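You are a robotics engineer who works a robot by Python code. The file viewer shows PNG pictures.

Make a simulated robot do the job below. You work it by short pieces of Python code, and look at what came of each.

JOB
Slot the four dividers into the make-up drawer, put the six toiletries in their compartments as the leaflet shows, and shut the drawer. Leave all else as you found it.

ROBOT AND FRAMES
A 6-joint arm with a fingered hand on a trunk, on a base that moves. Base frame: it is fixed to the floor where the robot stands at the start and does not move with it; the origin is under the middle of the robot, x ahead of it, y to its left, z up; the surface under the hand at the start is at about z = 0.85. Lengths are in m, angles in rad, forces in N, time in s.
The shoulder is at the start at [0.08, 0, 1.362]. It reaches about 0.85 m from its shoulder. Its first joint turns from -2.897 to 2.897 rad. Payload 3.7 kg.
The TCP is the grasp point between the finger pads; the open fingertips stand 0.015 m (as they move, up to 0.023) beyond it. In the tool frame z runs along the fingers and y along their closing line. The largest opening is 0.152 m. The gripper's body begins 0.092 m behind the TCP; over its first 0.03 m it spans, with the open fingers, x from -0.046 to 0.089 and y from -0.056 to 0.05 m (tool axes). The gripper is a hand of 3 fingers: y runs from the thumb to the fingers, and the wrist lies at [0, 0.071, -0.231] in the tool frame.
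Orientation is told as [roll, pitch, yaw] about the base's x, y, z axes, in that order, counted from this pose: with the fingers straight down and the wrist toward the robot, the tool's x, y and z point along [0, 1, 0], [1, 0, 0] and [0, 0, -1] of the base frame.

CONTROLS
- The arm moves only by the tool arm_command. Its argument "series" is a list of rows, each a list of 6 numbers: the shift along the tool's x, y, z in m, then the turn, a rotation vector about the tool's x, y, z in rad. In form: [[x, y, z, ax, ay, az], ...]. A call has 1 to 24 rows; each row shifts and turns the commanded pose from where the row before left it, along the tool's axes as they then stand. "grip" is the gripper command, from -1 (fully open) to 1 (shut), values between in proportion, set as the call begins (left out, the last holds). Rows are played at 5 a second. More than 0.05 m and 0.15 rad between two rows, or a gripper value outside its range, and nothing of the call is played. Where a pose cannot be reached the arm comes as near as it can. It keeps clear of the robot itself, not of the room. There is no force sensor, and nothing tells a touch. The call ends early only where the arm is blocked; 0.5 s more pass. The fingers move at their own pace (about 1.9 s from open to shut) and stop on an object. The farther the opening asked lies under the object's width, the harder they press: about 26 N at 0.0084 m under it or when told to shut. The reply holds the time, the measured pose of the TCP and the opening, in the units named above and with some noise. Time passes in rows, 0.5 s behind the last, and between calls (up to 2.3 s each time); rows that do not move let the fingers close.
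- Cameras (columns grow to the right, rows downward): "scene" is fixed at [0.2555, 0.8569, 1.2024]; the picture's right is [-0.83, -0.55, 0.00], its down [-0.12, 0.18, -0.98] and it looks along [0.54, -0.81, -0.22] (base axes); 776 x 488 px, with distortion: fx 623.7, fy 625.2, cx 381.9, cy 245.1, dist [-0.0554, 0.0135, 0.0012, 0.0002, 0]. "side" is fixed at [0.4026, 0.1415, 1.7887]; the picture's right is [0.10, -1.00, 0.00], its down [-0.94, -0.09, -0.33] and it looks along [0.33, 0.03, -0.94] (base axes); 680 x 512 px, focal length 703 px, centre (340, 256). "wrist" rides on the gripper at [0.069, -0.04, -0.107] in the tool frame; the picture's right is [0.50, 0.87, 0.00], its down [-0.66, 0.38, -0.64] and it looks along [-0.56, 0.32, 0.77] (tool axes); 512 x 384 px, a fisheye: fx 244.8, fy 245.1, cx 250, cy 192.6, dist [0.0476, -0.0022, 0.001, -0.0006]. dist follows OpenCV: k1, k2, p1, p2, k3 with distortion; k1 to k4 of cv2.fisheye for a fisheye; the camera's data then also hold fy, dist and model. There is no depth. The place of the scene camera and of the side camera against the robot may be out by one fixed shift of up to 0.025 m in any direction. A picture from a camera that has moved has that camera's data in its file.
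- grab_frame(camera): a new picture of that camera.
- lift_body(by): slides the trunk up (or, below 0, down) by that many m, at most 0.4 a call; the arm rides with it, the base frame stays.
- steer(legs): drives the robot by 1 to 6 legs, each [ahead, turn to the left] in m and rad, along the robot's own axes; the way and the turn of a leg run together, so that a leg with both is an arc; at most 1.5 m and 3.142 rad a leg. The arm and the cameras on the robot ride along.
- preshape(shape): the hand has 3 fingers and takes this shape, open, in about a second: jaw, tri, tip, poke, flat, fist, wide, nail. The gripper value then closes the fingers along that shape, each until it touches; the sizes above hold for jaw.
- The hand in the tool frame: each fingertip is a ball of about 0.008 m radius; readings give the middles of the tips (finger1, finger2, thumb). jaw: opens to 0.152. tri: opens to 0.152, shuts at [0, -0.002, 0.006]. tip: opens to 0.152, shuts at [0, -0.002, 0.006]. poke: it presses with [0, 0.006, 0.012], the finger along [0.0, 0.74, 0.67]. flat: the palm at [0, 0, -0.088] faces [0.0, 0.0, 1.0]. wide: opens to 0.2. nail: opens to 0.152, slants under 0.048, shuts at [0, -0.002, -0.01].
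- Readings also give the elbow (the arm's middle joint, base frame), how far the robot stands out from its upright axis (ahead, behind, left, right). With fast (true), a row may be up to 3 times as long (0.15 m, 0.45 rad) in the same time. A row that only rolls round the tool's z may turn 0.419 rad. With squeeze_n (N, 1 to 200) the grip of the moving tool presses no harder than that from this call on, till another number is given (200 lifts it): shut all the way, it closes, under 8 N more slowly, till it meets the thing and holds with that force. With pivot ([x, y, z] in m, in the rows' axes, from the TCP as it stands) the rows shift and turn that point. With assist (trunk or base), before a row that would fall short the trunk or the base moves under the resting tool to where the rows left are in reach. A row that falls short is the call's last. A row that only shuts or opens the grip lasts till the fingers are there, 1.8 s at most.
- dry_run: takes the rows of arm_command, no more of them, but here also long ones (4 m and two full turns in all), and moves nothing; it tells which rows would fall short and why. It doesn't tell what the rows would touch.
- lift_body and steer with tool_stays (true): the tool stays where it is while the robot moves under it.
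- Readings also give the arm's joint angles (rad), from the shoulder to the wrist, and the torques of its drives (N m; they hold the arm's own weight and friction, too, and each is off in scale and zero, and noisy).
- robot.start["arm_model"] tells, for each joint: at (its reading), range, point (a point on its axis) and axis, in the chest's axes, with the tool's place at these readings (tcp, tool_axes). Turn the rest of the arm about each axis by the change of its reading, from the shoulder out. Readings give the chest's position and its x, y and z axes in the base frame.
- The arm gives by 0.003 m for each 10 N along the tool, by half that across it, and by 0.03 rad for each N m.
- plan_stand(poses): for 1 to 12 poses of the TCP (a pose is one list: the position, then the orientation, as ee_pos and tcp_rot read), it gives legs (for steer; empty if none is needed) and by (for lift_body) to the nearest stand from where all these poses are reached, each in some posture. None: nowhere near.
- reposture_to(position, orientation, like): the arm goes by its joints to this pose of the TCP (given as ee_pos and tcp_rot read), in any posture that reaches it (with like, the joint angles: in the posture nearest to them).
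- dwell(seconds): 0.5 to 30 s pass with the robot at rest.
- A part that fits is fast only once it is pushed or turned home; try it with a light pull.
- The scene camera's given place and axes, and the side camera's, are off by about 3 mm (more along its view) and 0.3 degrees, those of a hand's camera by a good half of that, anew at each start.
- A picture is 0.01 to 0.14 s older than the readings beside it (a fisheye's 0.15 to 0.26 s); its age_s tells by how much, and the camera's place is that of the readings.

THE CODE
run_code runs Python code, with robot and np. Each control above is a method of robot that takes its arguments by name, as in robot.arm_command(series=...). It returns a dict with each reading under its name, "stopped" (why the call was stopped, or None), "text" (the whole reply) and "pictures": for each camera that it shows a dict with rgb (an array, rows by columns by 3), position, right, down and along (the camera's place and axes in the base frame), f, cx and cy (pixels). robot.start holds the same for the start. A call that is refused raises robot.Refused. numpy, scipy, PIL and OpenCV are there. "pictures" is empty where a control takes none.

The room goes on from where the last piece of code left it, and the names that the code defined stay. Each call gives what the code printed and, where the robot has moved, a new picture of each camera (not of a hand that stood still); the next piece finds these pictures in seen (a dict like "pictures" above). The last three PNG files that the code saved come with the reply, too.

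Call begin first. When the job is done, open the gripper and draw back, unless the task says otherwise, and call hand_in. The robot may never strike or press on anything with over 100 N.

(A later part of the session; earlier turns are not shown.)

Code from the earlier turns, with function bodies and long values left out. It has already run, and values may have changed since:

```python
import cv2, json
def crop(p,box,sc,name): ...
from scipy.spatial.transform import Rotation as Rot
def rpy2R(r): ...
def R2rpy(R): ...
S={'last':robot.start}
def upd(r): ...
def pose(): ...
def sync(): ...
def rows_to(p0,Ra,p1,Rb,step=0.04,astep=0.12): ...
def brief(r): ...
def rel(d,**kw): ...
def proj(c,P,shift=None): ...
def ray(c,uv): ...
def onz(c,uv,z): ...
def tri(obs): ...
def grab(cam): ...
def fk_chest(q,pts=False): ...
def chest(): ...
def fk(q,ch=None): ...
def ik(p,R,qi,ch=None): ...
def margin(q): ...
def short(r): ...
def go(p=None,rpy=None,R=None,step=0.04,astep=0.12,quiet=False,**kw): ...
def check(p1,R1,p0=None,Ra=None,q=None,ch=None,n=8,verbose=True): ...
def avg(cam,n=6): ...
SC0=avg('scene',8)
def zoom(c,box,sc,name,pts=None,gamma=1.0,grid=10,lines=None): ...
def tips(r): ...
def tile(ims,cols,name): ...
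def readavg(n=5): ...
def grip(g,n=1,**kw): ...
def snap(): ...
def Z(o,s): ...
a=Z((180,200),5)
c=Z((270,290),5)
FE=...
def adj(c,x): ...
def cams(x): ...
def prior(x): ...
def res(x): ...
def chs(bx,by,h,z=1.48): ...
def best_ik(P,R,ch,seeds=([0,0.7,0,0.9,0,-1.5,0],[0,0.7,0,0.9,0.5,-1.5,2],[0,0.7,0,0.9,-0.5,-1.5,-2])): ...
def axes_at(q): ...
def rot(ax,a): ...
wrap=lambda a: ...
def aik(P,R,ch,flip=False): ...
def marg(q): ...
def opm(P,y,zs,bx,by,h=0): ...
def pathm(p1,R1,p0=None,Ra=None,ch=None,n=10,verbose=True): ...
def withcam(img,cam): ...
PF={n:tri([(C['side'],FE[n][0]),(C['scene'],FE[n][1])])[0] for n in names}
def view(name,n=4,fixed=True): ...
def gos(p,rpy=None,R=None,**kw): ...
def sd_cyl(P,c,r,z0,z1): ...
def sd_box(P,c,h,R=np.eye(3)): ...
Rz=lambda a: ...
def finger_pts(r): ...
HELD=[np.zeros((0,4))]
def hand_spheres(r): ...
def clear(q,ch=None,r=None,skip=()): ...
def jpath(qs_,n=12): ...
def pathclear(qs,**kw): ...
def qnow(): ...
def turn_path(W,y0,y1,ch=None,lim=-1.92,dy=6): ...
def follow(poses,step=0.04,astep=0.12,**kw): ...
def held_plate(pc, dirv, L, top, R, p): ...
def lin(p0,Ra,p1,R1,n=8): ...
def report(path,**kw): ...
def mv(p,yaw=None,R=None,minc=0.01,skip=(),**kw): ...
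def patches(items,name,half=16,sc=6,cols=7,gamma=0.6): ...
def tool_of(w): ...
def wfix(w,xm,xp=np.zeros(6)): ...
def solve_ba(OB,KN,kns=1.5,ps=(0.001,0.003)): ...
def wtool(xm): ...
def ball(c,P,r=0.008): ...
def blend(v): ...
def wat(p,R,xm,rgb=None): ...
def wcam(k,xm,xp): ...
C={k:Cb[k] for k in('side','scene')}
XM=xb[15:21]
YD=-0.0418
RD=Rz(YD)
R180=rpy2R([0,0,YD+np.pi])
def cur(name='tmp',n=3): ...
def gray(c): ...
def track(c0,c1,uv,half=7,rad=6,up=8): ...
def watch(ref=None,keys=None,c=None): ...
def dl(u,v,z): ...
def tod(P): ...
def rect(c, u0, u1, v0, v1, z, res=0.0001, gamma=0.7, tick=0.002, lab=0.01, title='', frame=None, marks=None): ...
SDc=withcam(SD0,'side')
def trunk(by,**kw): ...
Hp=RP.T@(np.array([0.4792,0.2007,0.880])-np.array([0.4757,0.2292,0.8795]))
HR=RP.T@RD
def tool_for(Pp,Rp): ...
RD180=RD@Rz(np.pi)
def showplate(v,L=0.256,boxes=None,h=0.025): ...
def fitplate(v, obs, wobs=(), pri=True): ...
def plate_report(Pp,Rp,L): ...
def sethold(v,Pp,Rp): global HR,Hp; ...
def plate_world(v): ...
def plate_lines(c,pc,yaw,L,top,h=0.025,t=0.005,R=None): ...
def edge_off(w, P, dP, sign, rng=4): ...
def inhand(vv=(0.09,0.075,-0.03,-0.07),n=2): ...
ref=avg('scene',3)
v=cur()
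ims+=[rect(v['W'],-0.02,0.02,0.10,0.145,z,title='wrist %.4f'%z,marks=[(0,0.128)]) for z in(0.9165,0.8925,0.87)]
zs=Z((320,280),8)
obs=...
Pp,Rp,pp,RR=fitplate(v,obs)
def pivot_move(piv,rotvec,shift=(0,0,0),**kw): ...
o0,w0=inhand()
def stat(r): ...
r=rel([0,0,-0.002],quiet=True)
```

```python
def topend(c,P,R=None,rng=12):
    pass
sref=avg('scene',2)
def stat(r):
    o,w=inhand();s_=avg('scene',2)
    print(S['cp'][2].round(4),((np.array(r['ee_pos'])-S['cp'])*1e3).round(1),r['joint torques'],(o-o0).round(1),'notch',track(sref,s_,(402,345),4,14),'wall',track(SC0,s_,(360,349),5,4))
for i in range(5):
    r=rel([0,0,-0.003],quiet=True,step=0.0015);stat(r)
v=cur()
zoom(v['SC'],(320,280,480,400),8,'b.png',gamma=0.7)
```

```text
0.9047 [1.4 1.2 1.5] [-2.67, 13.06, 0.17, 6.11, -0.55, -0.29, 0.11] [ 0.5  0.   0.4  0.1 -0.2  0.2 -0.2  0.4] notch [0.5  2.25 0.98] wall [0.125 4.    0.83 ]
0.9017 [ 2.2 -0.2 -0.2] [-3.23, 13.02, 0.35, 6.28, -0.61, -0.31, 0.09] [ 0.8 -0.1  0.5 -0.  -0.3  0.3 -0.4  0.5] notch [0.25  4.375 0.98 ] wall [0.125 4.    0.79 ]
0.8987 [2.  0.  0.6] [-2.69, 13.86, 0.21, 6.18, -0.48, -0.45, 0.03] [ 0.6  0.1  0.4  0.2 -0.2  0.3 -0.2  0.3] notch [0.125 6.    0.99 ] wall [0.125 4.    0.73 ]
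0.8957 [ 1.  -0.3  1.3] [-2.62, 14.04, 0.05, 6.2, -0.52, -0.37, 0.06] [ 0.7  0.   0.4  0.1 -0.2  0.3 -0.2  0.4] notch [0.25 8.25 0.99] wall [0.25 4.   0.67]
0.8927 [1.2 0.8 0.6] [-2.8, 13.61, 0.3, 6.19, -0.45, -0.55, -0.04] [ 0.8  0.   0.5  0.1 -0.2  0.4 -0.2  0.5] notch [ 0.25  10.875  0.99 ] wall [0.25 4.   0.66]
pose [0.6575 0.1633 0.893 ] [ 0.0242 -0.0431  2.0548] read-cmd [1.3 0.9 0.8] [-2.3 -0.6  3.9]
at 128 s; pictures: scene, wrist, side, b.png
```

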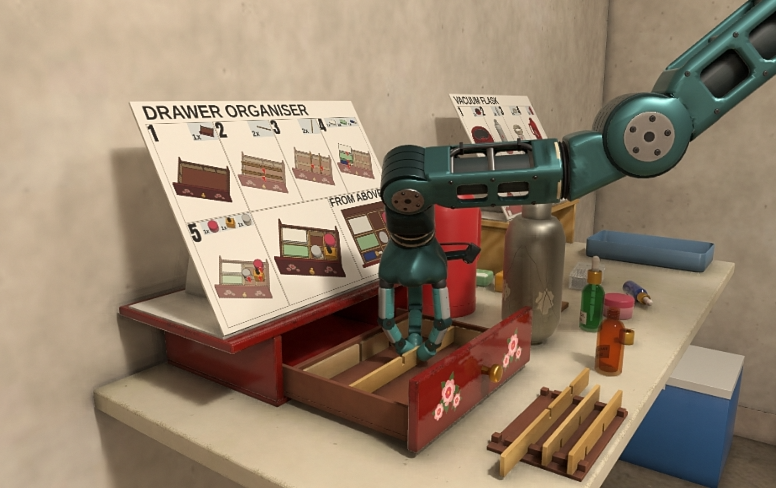

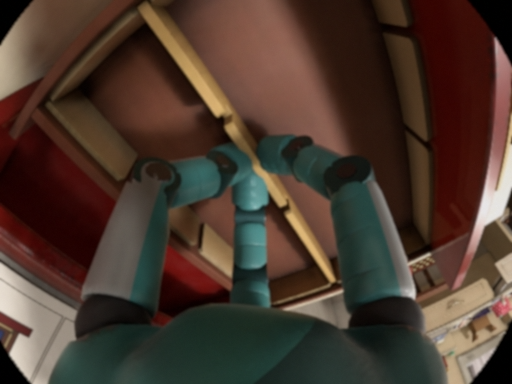

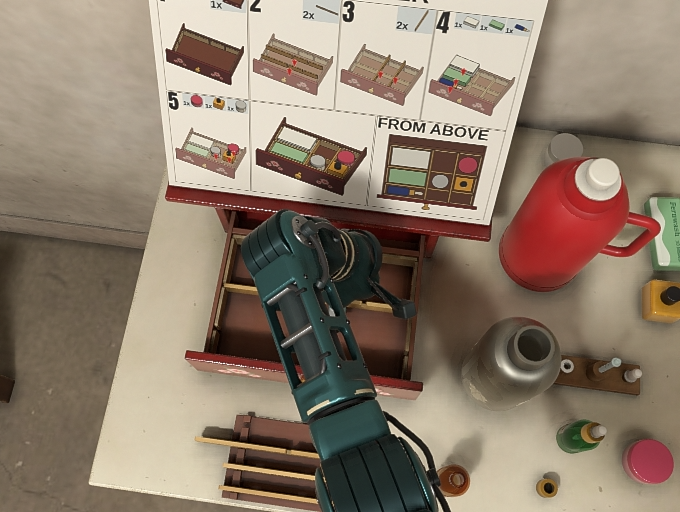

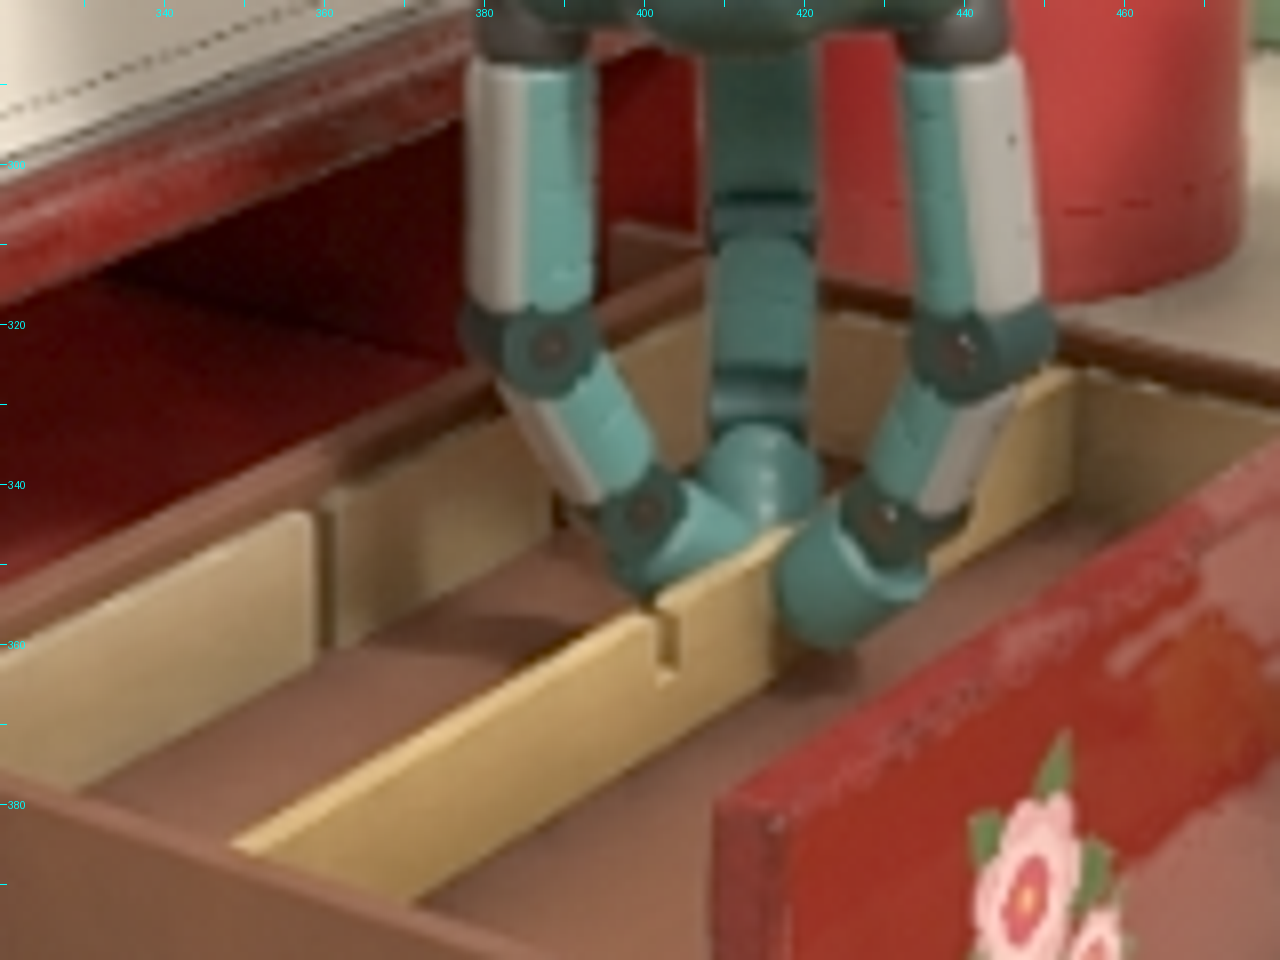

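```python
sref=avg('scene',2)
def stat(r,uv=(403,357)):
    o,w=inhand();s_=avg('scene',2);t=track(sref,s_,uv,4,10)
    print(S['cp'][2].round(4),((np.array(r['ee_pos'])-S['cp'])*1e3).round(1),r['joint torques'],(o-o0).round(1),'notch',t);return t
last=0
for i in range(3):
    r=rel([0,0,-0.0015],quiet=True);t=stat(r)
    if t[1]-last<0.4: break
    last=t[1]
```

```text
0.8912 [2.1 0.7 0.6] [-2.86, 14.04, 0.09, 6.17, -0.48, -0.39, 0.05] [ 1.  -0.1  0.6 -0.  -0.4  0.4 -0.4  0.6] notch [0.   0.25 0.99]
at 128 s; pictures: scene, wrist, side
```

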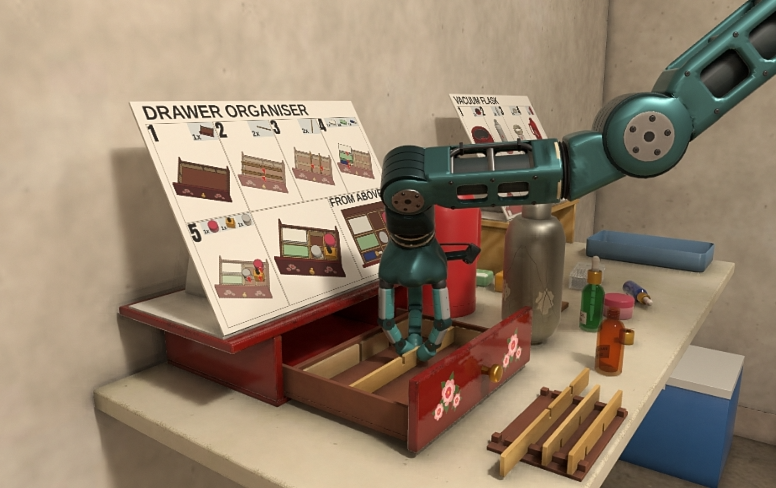

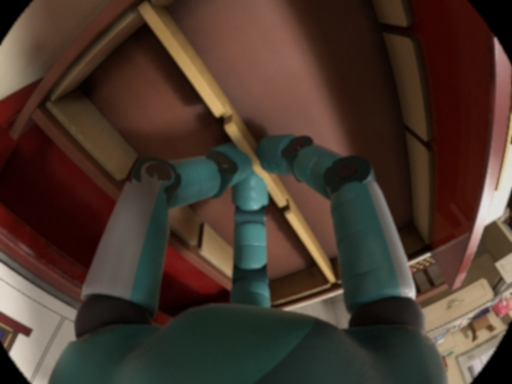

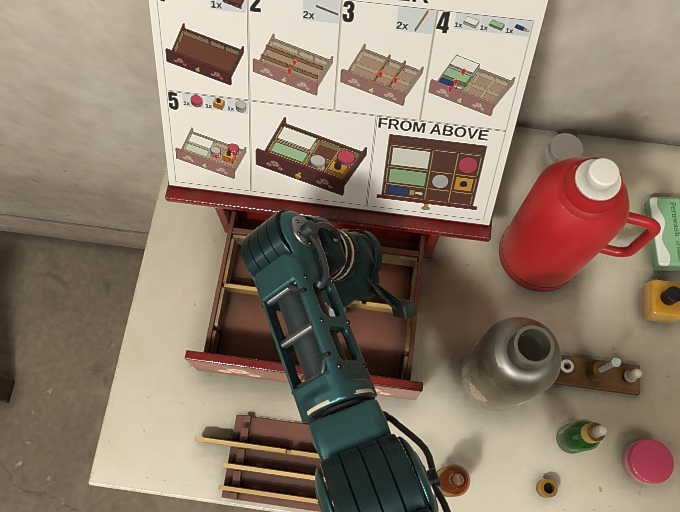

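```python
r=rel([0,0,-0.0015],quiet=True);stat(r)
r=rel([0,0,0.0015],quiet=True);stat(r)
grip(0.72);r=upd(robot.dwell(seconds=0.5));print(r['fingertips'])
HELD[0]=np.zeros((0,4))
rel([0,0,0.07],step=0.012)
trunk(0.055)
mv([0.56,0.24,1.02],178)
mv([0.447,0.236,0.97],R=R180)
SD1=withcam(avg('side',6),'side');SC1=withcam(avg('scene',6),'scene')
zoom(SD1,(180,200,440,410),5,'a.png',gamma=0.7)
zoom(SC1,(270,290,550,460),5,'b.png',gamma=0.7)
```

```text
0.8897 [ 0.7 -0.2  0.7] [-3.14, 13.44, 0.23, 6.4, -0.44, -0.42, 0.03] [ 1.   0.   0.6  0.1 -0.2  0.4 -0.4  0.5] notch [0.125 1.5   0.99 ]
0.8912 [1.5 0.6 0.1] [-2.53, 13.18, 0.15, 6.55, -0.52, -0.47, -0.02] [ 0.8  0.   0.4  0.1 -0.2  0.3 -0.3  0.4] notch [0.    1.625 0.98 ]
w 0.0211 [[0.0169, 0.0103, 0.0064], [-0.017, 0.0094, 0.0062], [0.0, -0.0184, 0.0057]] None
[[0.0161, 0.0102, 0.0067], [-0.0159, 0.0092, 0.0053], [0.0, -0.0184, 0.0057]]
t 133.0 pos [0.6568, 0.1622, 0.9621] rot [0.023, -0.042, 2.05] w 0.0208 stop None q [-0.452, 0.679, 0.0, 1.1, -0.667, -1.735, -1.735]
t 134.2 pos [0.6574, 0.1635, 1.0164] rot [0.025, -0.042, 2.05] w 0.0208 stop None q [-0.452, 0.681, 0.0, 1.101, -0.668, -1.74, -1.738]
chest dz 0.05159999999999987
read-cmd [0.2513 0.4114 0.1528]
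t 136.7 pos [0.5597, 0.2394, 1.0215] rot [-0.004, 0.006, 3.106] w 0.0208 stop None q [-0.667, 0.333, 0.0, 1.723, -0.429, -1.489, -2.531]
t 138.0 pos [0.4478, 0.2375, 0.9705] rot [0.0, 0.004, 3.095] w 0.0208 stop None q [-0.887, 0.061, 0.0, 1.904, -0.545, -1.508, -2.306]
at 138 s; pictures: scene, wrist, side, a.png, b.png
```

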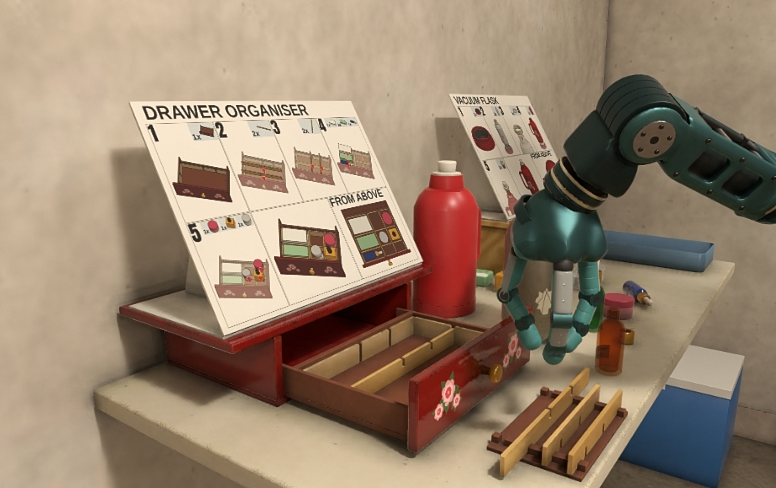

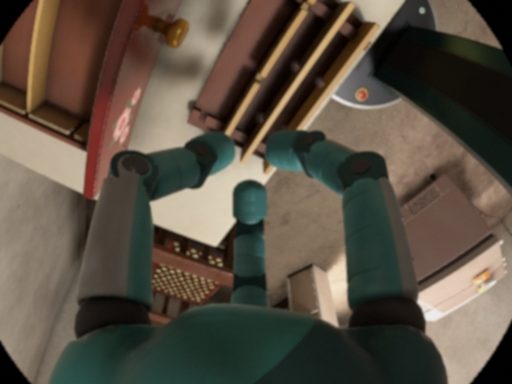

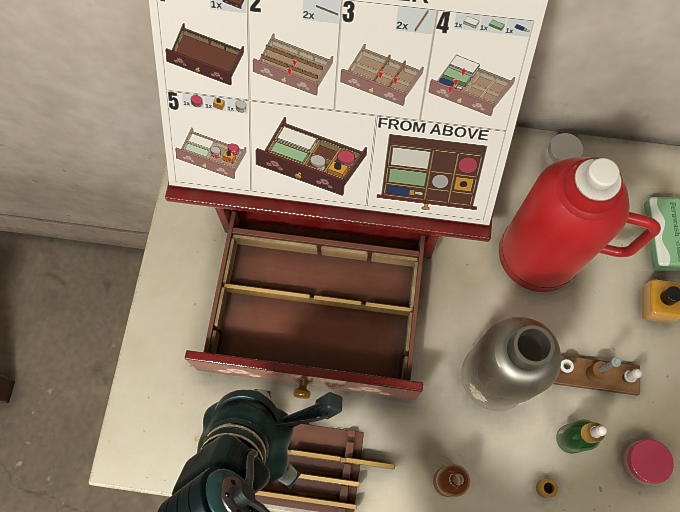

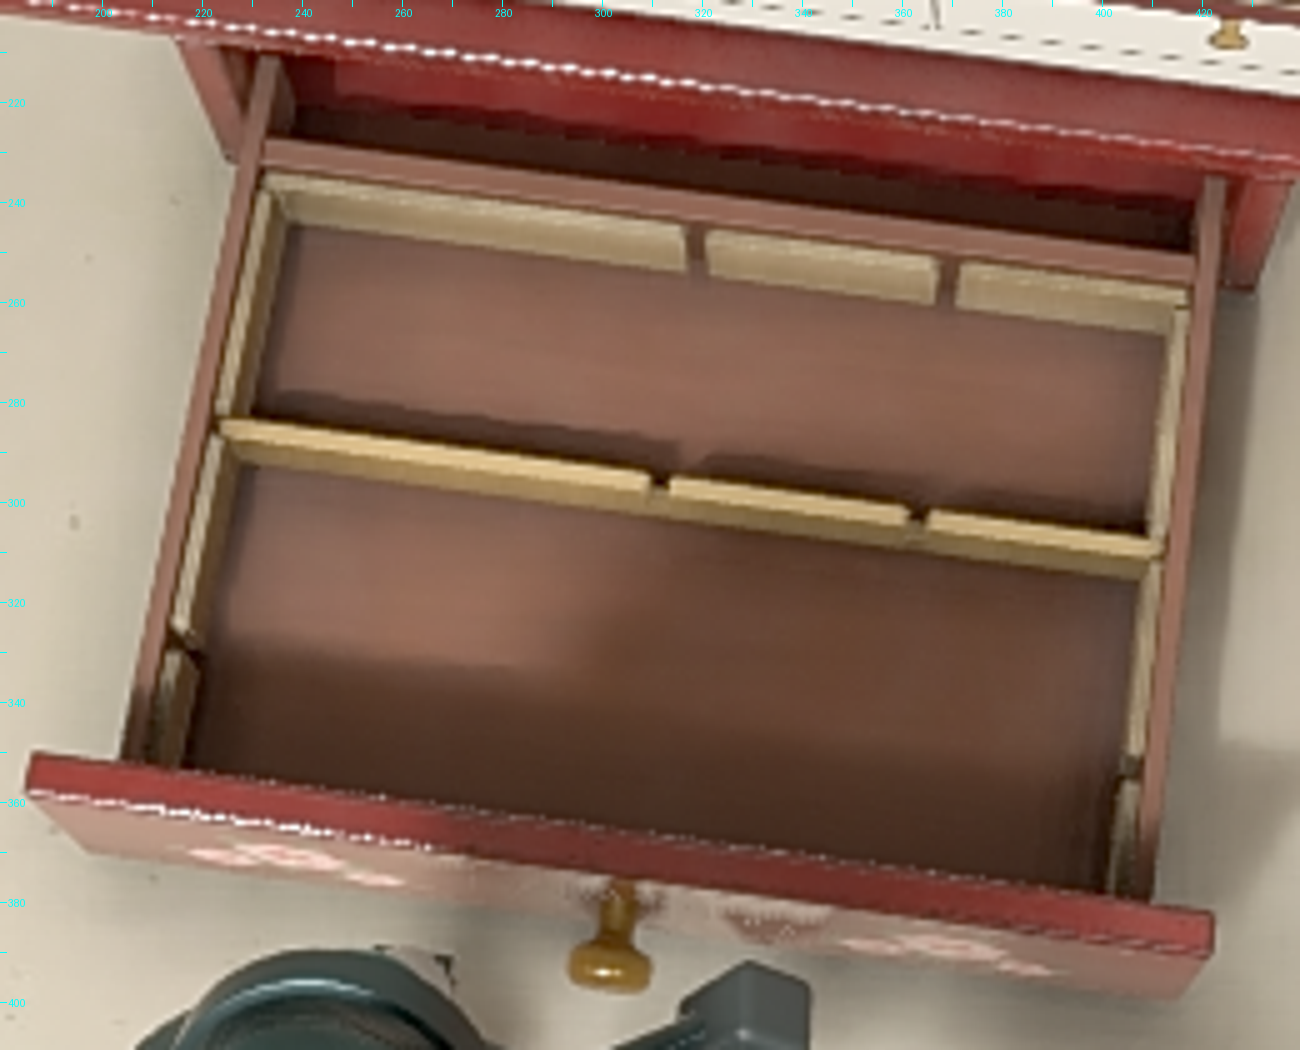

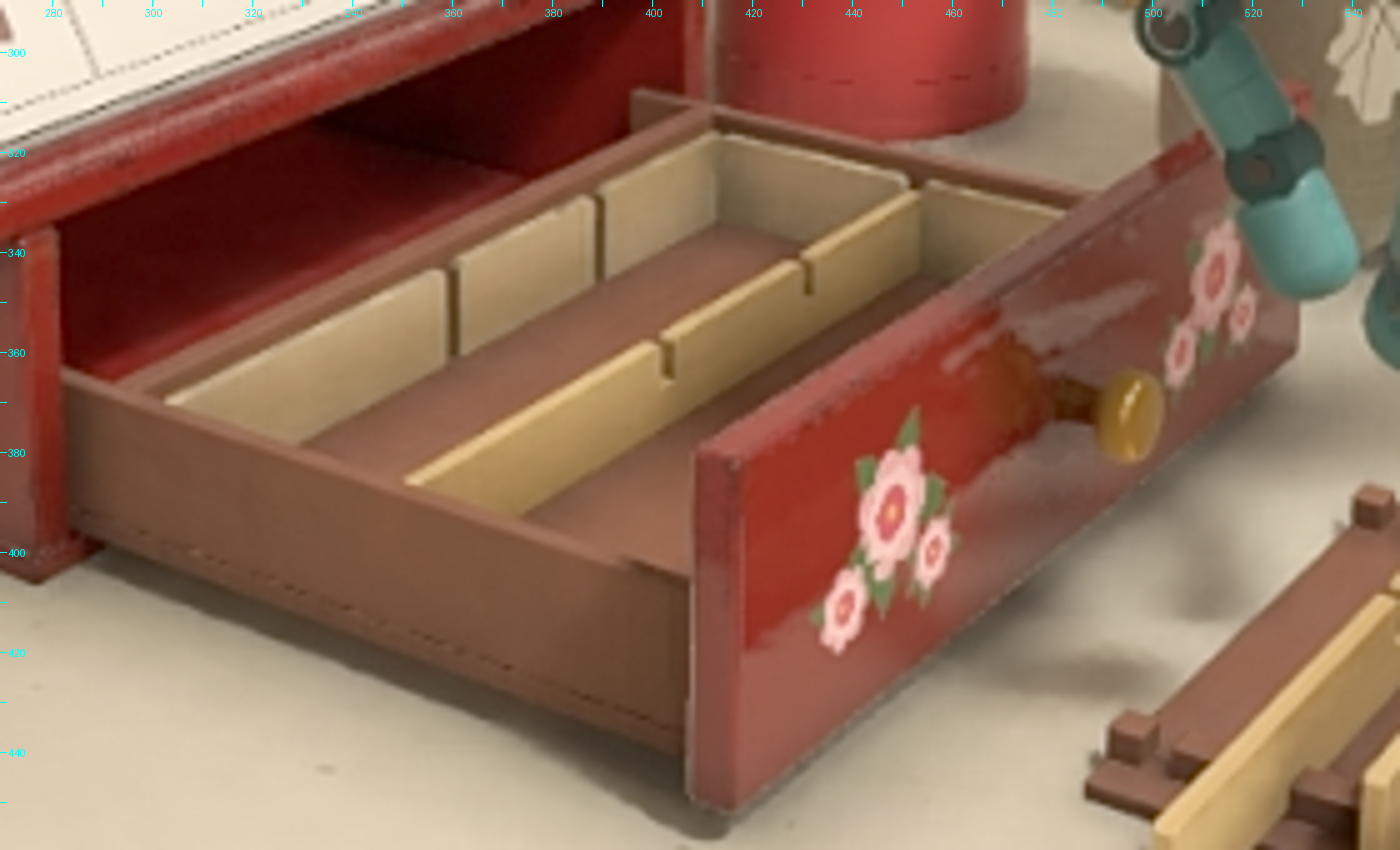

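```python
for n,A_,B_ in[('nA',a(660,484),c(661,339)),('nB',a(918,517),c(803,259)),('right',a(1160,549),c(916,191))]:
    P,e_=tri([(C['side'],A_),(C['scene'],B_)]);print(n,(tod(P)*1e3).round(1),e_)
for n in('Atop','Abot','Btop','Bbot','FAb','FBb','floorBR','fpTLb','fpTRb','fpTLf','fpTRf'): print(n,(tod(PF[n])*1e3).round(1))
for n in('L2l','L2n1','L2n2','S1l','S2l','S1r','S2r'): print(n,track(SC0,SC1,FE[n][1],5,4))
grip(0.78)
L2c=np.array([0.4516,0.2017,0.879]);g=L2c+RD@np.array([-0.004,-0.0275,0]);print(g)
mv([g[0],g[1],0.90],R=R180,step=0.015,minc=0.0)
v=cur()
zoom(v['W'],(130,0,400,290),4,'a.png',lines=plate_lines(v['W'],L2c,YD,0.256,0.879,h=0.024)+[ball(v['W'],P) for P in v['T']],gamma=0.7)
zoom(v['SC'],(485,330,625,480),7,'b.png',lines=plate_lines(v['SC'],L2c,YD,0.256,0.879,h=0.024)+[ball(v['SC'],P) for P in v['T']],gamma=0.7)
```

```text
nA [  0.5   7.5 890.9] [array([-0. , -0.1]), array([ 0.1, -0. ])]
nB [  0.4 -62.5 891. ] [array([0. , 0.1]), array([-0.2, -0.1])]
right [   0.6 -127.5  891.4] [array([-0.1, -0.2]), array([0.1, 0. ])]
Atop [ 71.5   7.8 896. ]
Abot [ 69.5   8.  867.8]
Btop [ 72.  -62.4 896. ]
Bbot [ 69.1 -61.9 867.2]
FAb [-97.6   8.1 867.7]
FBb [-96.7 -62.4 869.6]
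floorBR [  68.6 -123.4  867.5]
fpTLb [-102.4  147.1  941.5]
fpTRb [-103.5 -146.5  940.8]
fpTLf [-112.7  146.2  941.8]
fpTRf [-112.4 -147.4  939.3]
L2l [ 0.125 -0.125  0.97 ]
L2n1 [-0.125  0.     0.95 ]
L2n2 [-0.125 -0.125  0.72 ]
S1l [0. 0. 1.]
S2l [0. 0. 1.]
S1r [-0.375  0.375  0.81 ]
S2r [-0.75 -1.5   0.52]
w 0.0193 [[0.0084, 0.0052, 0.0024], [-0.0088, 0.0043, 0.0019], [-0.0003, -0.0113, 0.0029]] None
[0.4465 0.1744 0.879 ]
t 140.5 pos [0.4476, 0.1753, 0.9008] rot [0.0, 0.002, 3.095] w 0.0183 stop None q [-0.738, -0.096, 0.0, 1.812, -0.503, -1.222, -2.306]
pose [0.4466 0.1749 0.9   ] [0.0002 0.001  3.0976] read-cmd [-0.3  0.6  0.5] [-2.1 -1.9 -4.8]
at 141 s; pictures: scene, wrist, side, a.png, b.png
```

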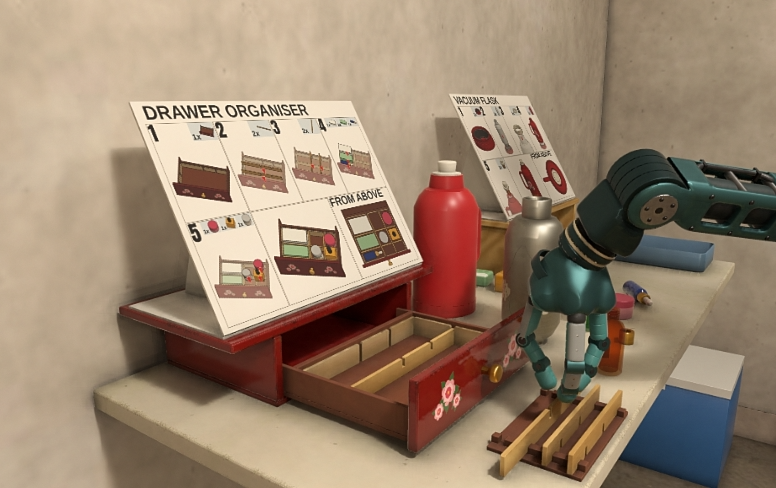

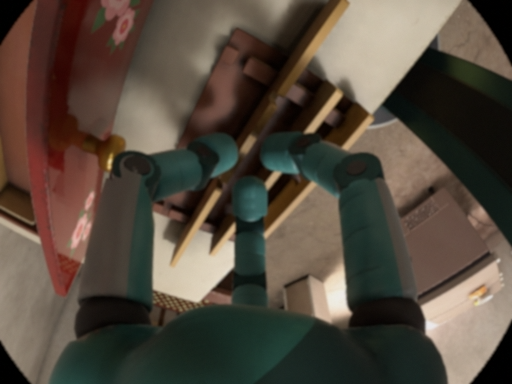

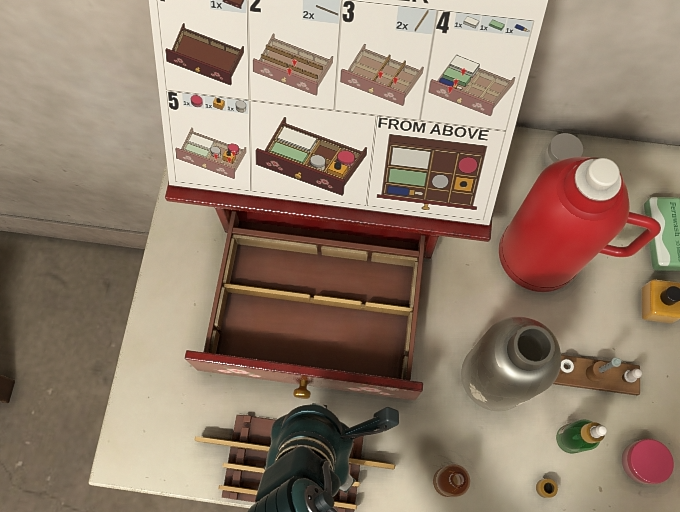

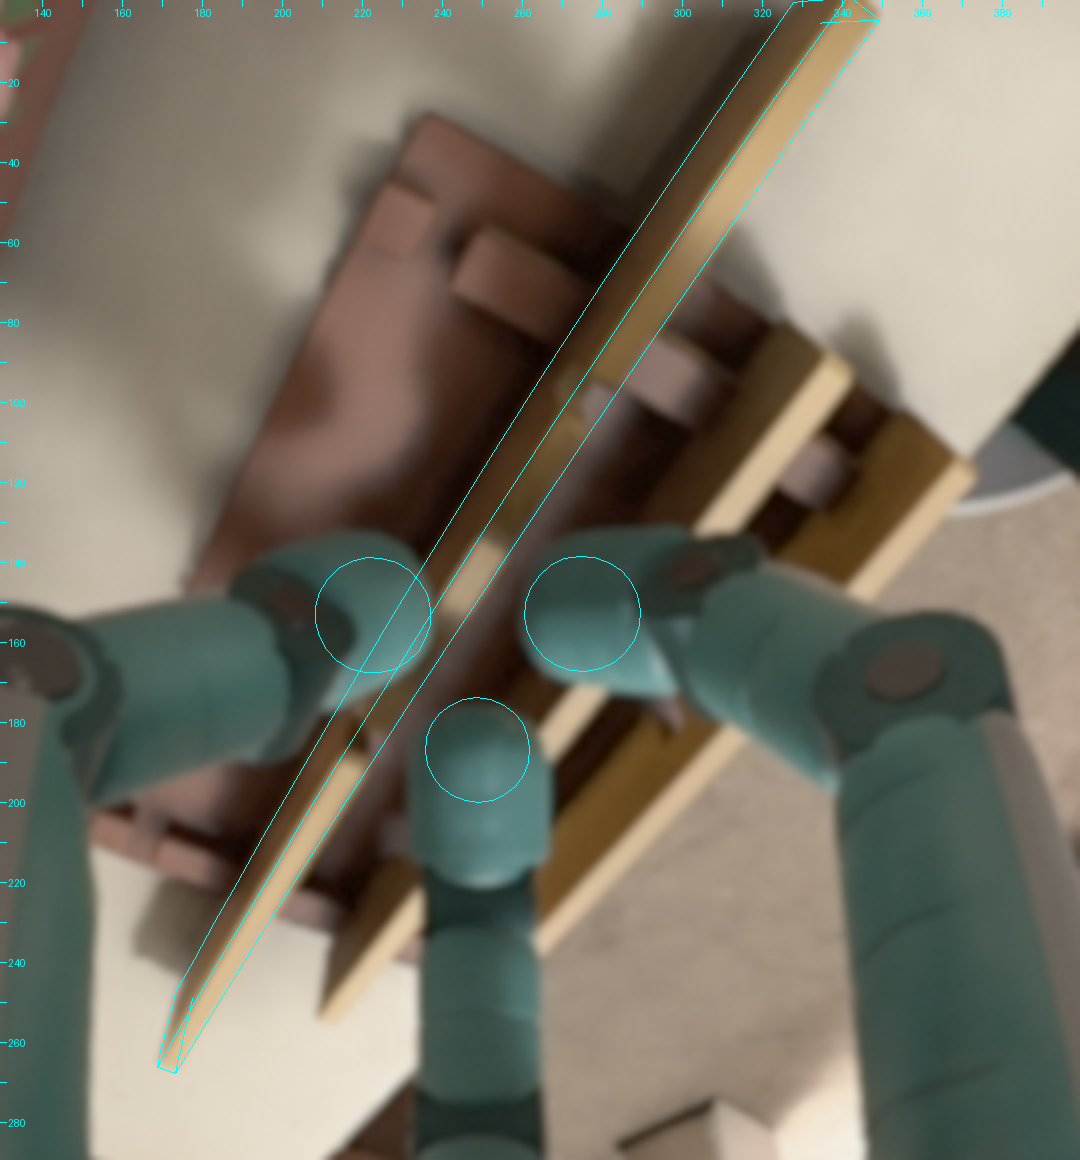

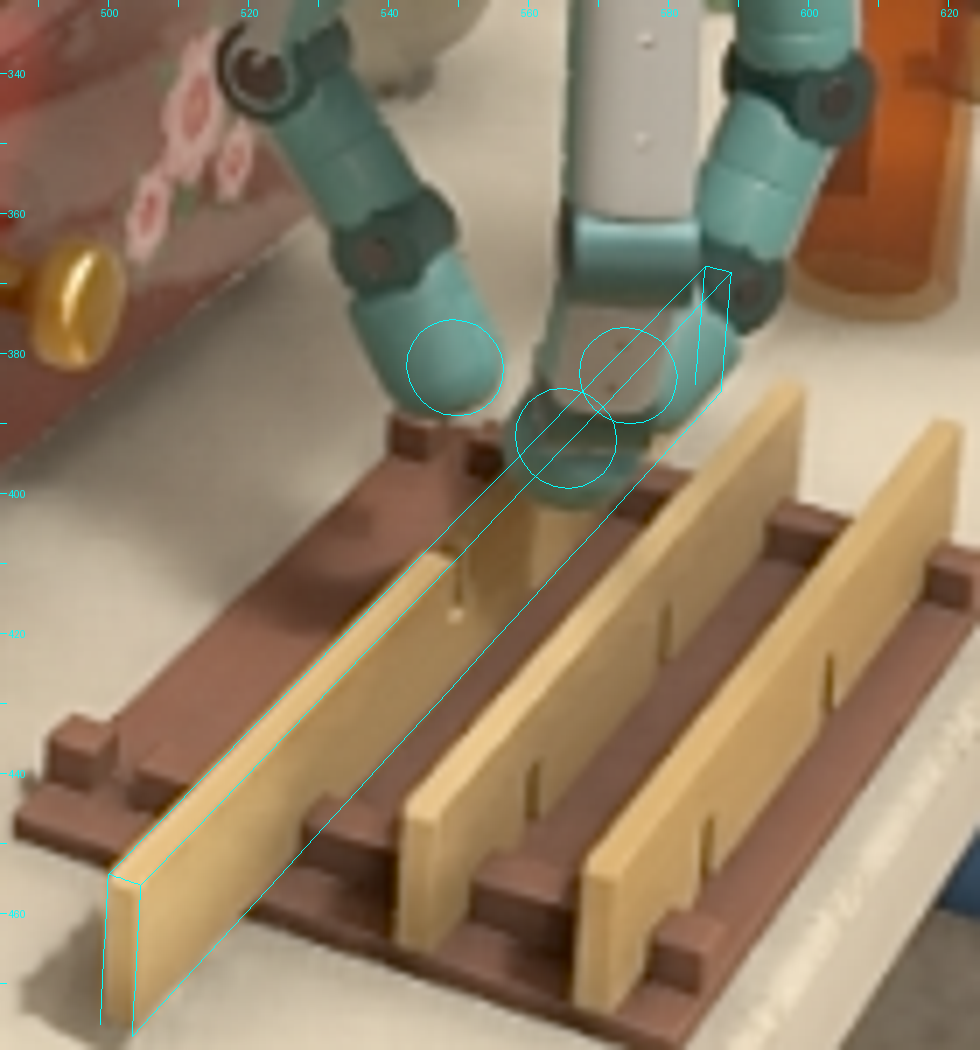

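```python
g=L2c+RD@np.array([-0.004,-0.013,0]);print(g)
go([g[0],g[1],0.90],quiet=True)
WATCH={'L2l':FE['L2l'][1],'S1l':FE['S1l'][1],'S2l':FE['S2l'][1],'rack':(581,478),'rackB':(488,447)}
ref=avg('scene',3)
for z in(0.889,0.884,0.8795):
    r=go([g[0],g[1],z],step=0.004);watch(ref)
r=grip(1.0,squeeze_n=15);r=upd(robot.dwell(seconds=1));print(r['fingertips']);watch(ref)
Hp=S['cR'].T@(L2c+[0,0,0.001]-S['cp']);HR=S['cR'].T@RD
HELD[0]=held_plate(L2c,RD[:,1],0.256,0.879,S['cR'],S['cp'])
for z in(0.884,0.895):
    r=go([g[0],g[1],z],step=0.003);watch(ref)
v=cur();tile(showplate(v,h=0.024),3,'a.png')
```

```text
[0.4471 0.1889 0.879 ]
t 142.5 pos [0.4481, 0.1895, 0.89] rot [0.003, 0.0, 3.097] w 0.0183 stop None q [-0.773, -0.065, 0.0, 1.735, -0.529, -1.201, -2.25]
    {'L2l': [0.0, 0.0, 1.0], 'S1l': [0.0, 0.0, 1.0], 'S2l': [0.0, 0.0, 1.0], 'rack': [0.0, 0.0, 1.0], 'rackB': [0.0, 0.0, 1.0]}
t 143.2 pos [0.4484, 0.1886, 0.8846] rot [0.002, 0.002, 3.097] w 0.0183 stop None q [-0.773, -0.065, 0.0, 1.716, -0.532, -1.183, -2.239]
    {'L2l': [0.0, 0.0, 1.0], 'S1l': [0.0, 0.0, 1.0], 'S2l': [0.0, 0.0, 1.0], 'rack': [0.0, 0.0, 1.0], 'rackB': [0.0, 0.0, 1.0]}
t 143.9 pos [0.4466, 0.1897, 0.8817] rot [0.003, 0.002, 3.097] w 0.0183 stop None q [-0.773, -0.065, 0.0, 1.7, -0.536, -1.171, -2.231]
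    {'L2l': [0.0, 0.0, 1.0], 'S1l': [0.0, 0.0, 1.0], 'S2l': [0.0, 0.0, 1.0], 'rack': [0.0, 0.0, 1.0], 'rackB': [0.0, 0.0, 1.0]}
w 0.0071 [[0.01, 0.006, 0.0055], [-0.0076, 0.0036, 0.0074], [-0.0002, -0.0153, 0.0063]] None
[[0.0055, 0.0025, 0.0042], [-0.0063, 0.0027, 0.0057], [0.0, -0.0132, 0.0059]]
    {'L2l': [-1.5, -0.62, 0.99], 'S1l': [0.0, 0.0, 1.0], 'S2l': [0.0, 0.0, 1.0], 'rack': [0.0, 0.0, 1.0], 'rackB': [0.0, 0.0, 1.0]}
t 146.6 pos [0.4489, 0.1895, 0.8853] rot [0.002, 0.002, 3.097] w 0.0065 stop None q [-0.775, -0.065, 0.0, 1.717, -0.532, -1.185, -2.239]
    {'L2l': [-3.62, -1.62, 0.8], 'S1l': [0.0, 0.0, 1.0], 'S2l': [0.0, 0.0, 1.0], 'rack': [0.0, 0.0, 1.0], 'rackB': [0.0, 0.0, 1.0]}
t 147.8 pos [0.448, 0.1905, 0.8964] rot [0.003, 0.002, 3.097] w 0.0065 stop None q [-0.777, -0.068, 0.0, 1.763, -0.525, -1.223, -2.26]
    {'L2l': [-1.75, 0.0, 0.66], 'S1l': [0.0, 0.0, 0.99], 'S2l': [0.0, 0.0, 1.0], 'rack': [0.0, 0.0, 1.0], 'rackB': [-0.12, 0.0, 0.95]}
pose [0.4474 0.1895 0.8957] [0.0007 0.0012 3.0977] read-cmd [1.1 1.7 1.5] [-3.1 -1.9 -2.8]
at 148 s; pictures: scene, wrist, side, a.png
```

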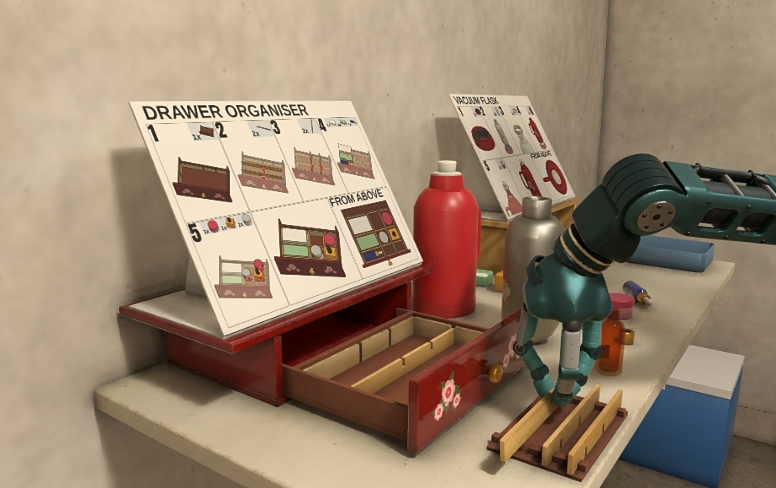

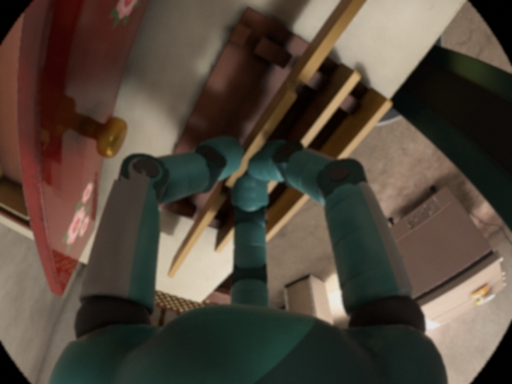

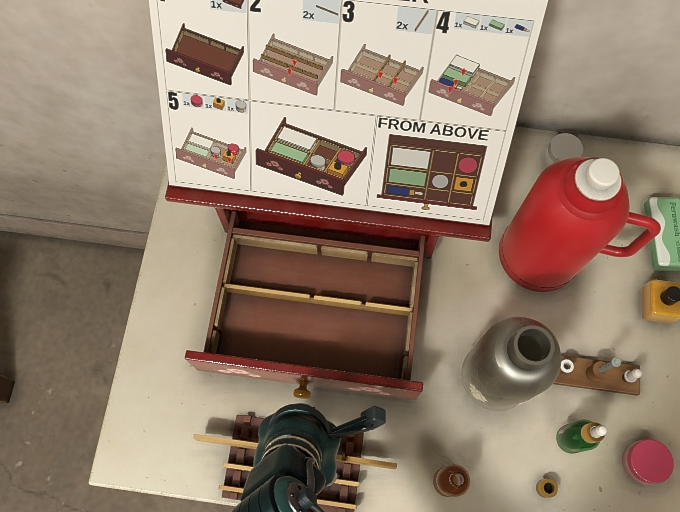

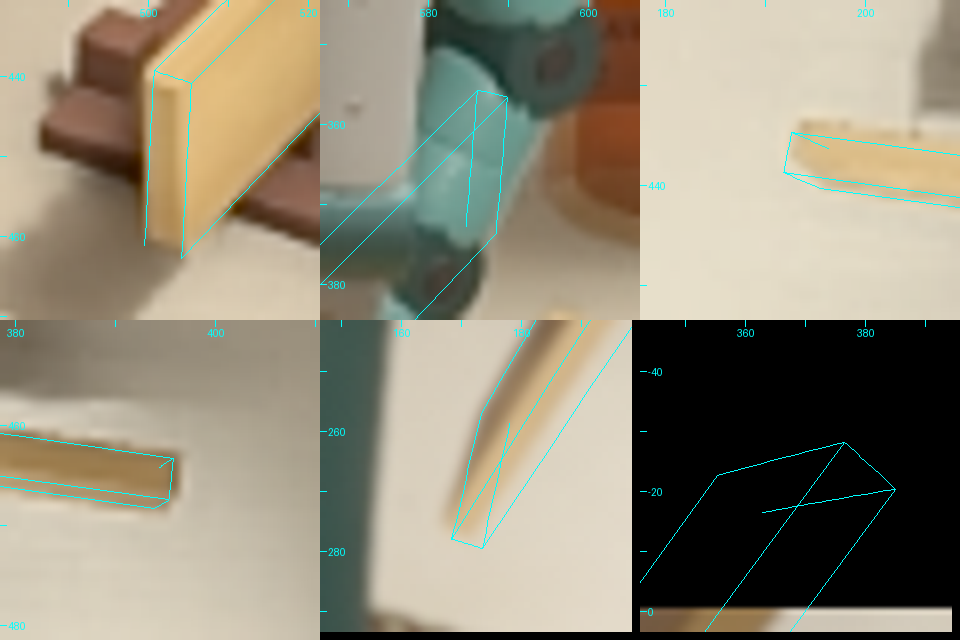

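```python
mv(S['cp']*[1,1,0]+[0,0,0.99],step=0.015,minc=0.0)
p,R=tool_for(dl(-0.0594,0,0.99),RD);mv(p,R=R,step=0.025)
p,R=tool_for(dl(-0.0594,0,0.932),RD);print([round(marg(aik(p+[0,0,dz],R,chest())),2) for dz in(0,-0.02,-0.045)])
mv(p,R=R,step=0.012,minc=0.003)
v=cur()
def plate_items(v,pts):
    Pp,Rp=plate_world(v);it=[]
    for cam in('SC','SD','W'):
        for X in pts:
            uv=proj(v[cam],Pp+Rp@np.array(X))[0];H_,W_=v[cam]['rgb'].shape[:2]
            if 0<uv[0]<W_ and 0<uv[1]<H_: it.append(((cam,'%g %g %g'%tuple(X)),v[cam],uv))
    return it
conv=patches(plate_items(v,[(0,0.128,0),(0,0.0077,0),(0,-0.0623,0),(0,-0.128,0),(0,0.128,-0.023)]),'a.png',half=12,sc=11,cols=5,gamma=0.8)
Pp,Rp=plate_world(v)
zoom(v['SC'],(360,280,530,410),7,'b.png',gamma=0.7)
zoom(v['W'],(100,0,400,310),4,'c.png',gamma=0.7,lines=plate_lines(v['W'],Pp[:2],0,0.256,Pp[2],R=Rp,h=0.024))
```

```text
t 150.1 pos [0.4484, 0.1893, 0.9913] rot [0.002, 0.002, 3.097] w 0.0065 stop None q [-0.773, -0.019, 0.0, 2.08, -0.49, -1.541, -2.442]
t 151.8 pos [0.5922, 0.1824, 0.9902] rot [0.003, -0.002, 3.097] w 0.0065 stop None q [-0.503, 0.293, 0.0, 1.663, -0.351, -1.351, -2.627]
[np.float64(0.45), np.float64(0.48), np.float64(0.45)]
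t 153.2 pos [0.5898, 0.1833, 0.9327] rot [0.003, 0.002, 3.097] w 0.0065 stop None q [-0.504, 0.265, 0.0, 1.48, -0.377, -1.15, -2.545]
pose [0.5891 0.1833 0.9322] [0.0009 0.0009 3.0981] read-cmd [0.6 0.4 1.7] [-3.1 -1.9 -2.8]
at 154 s; pictures: scene, wrist, side, a.png, b.png, c.png
```

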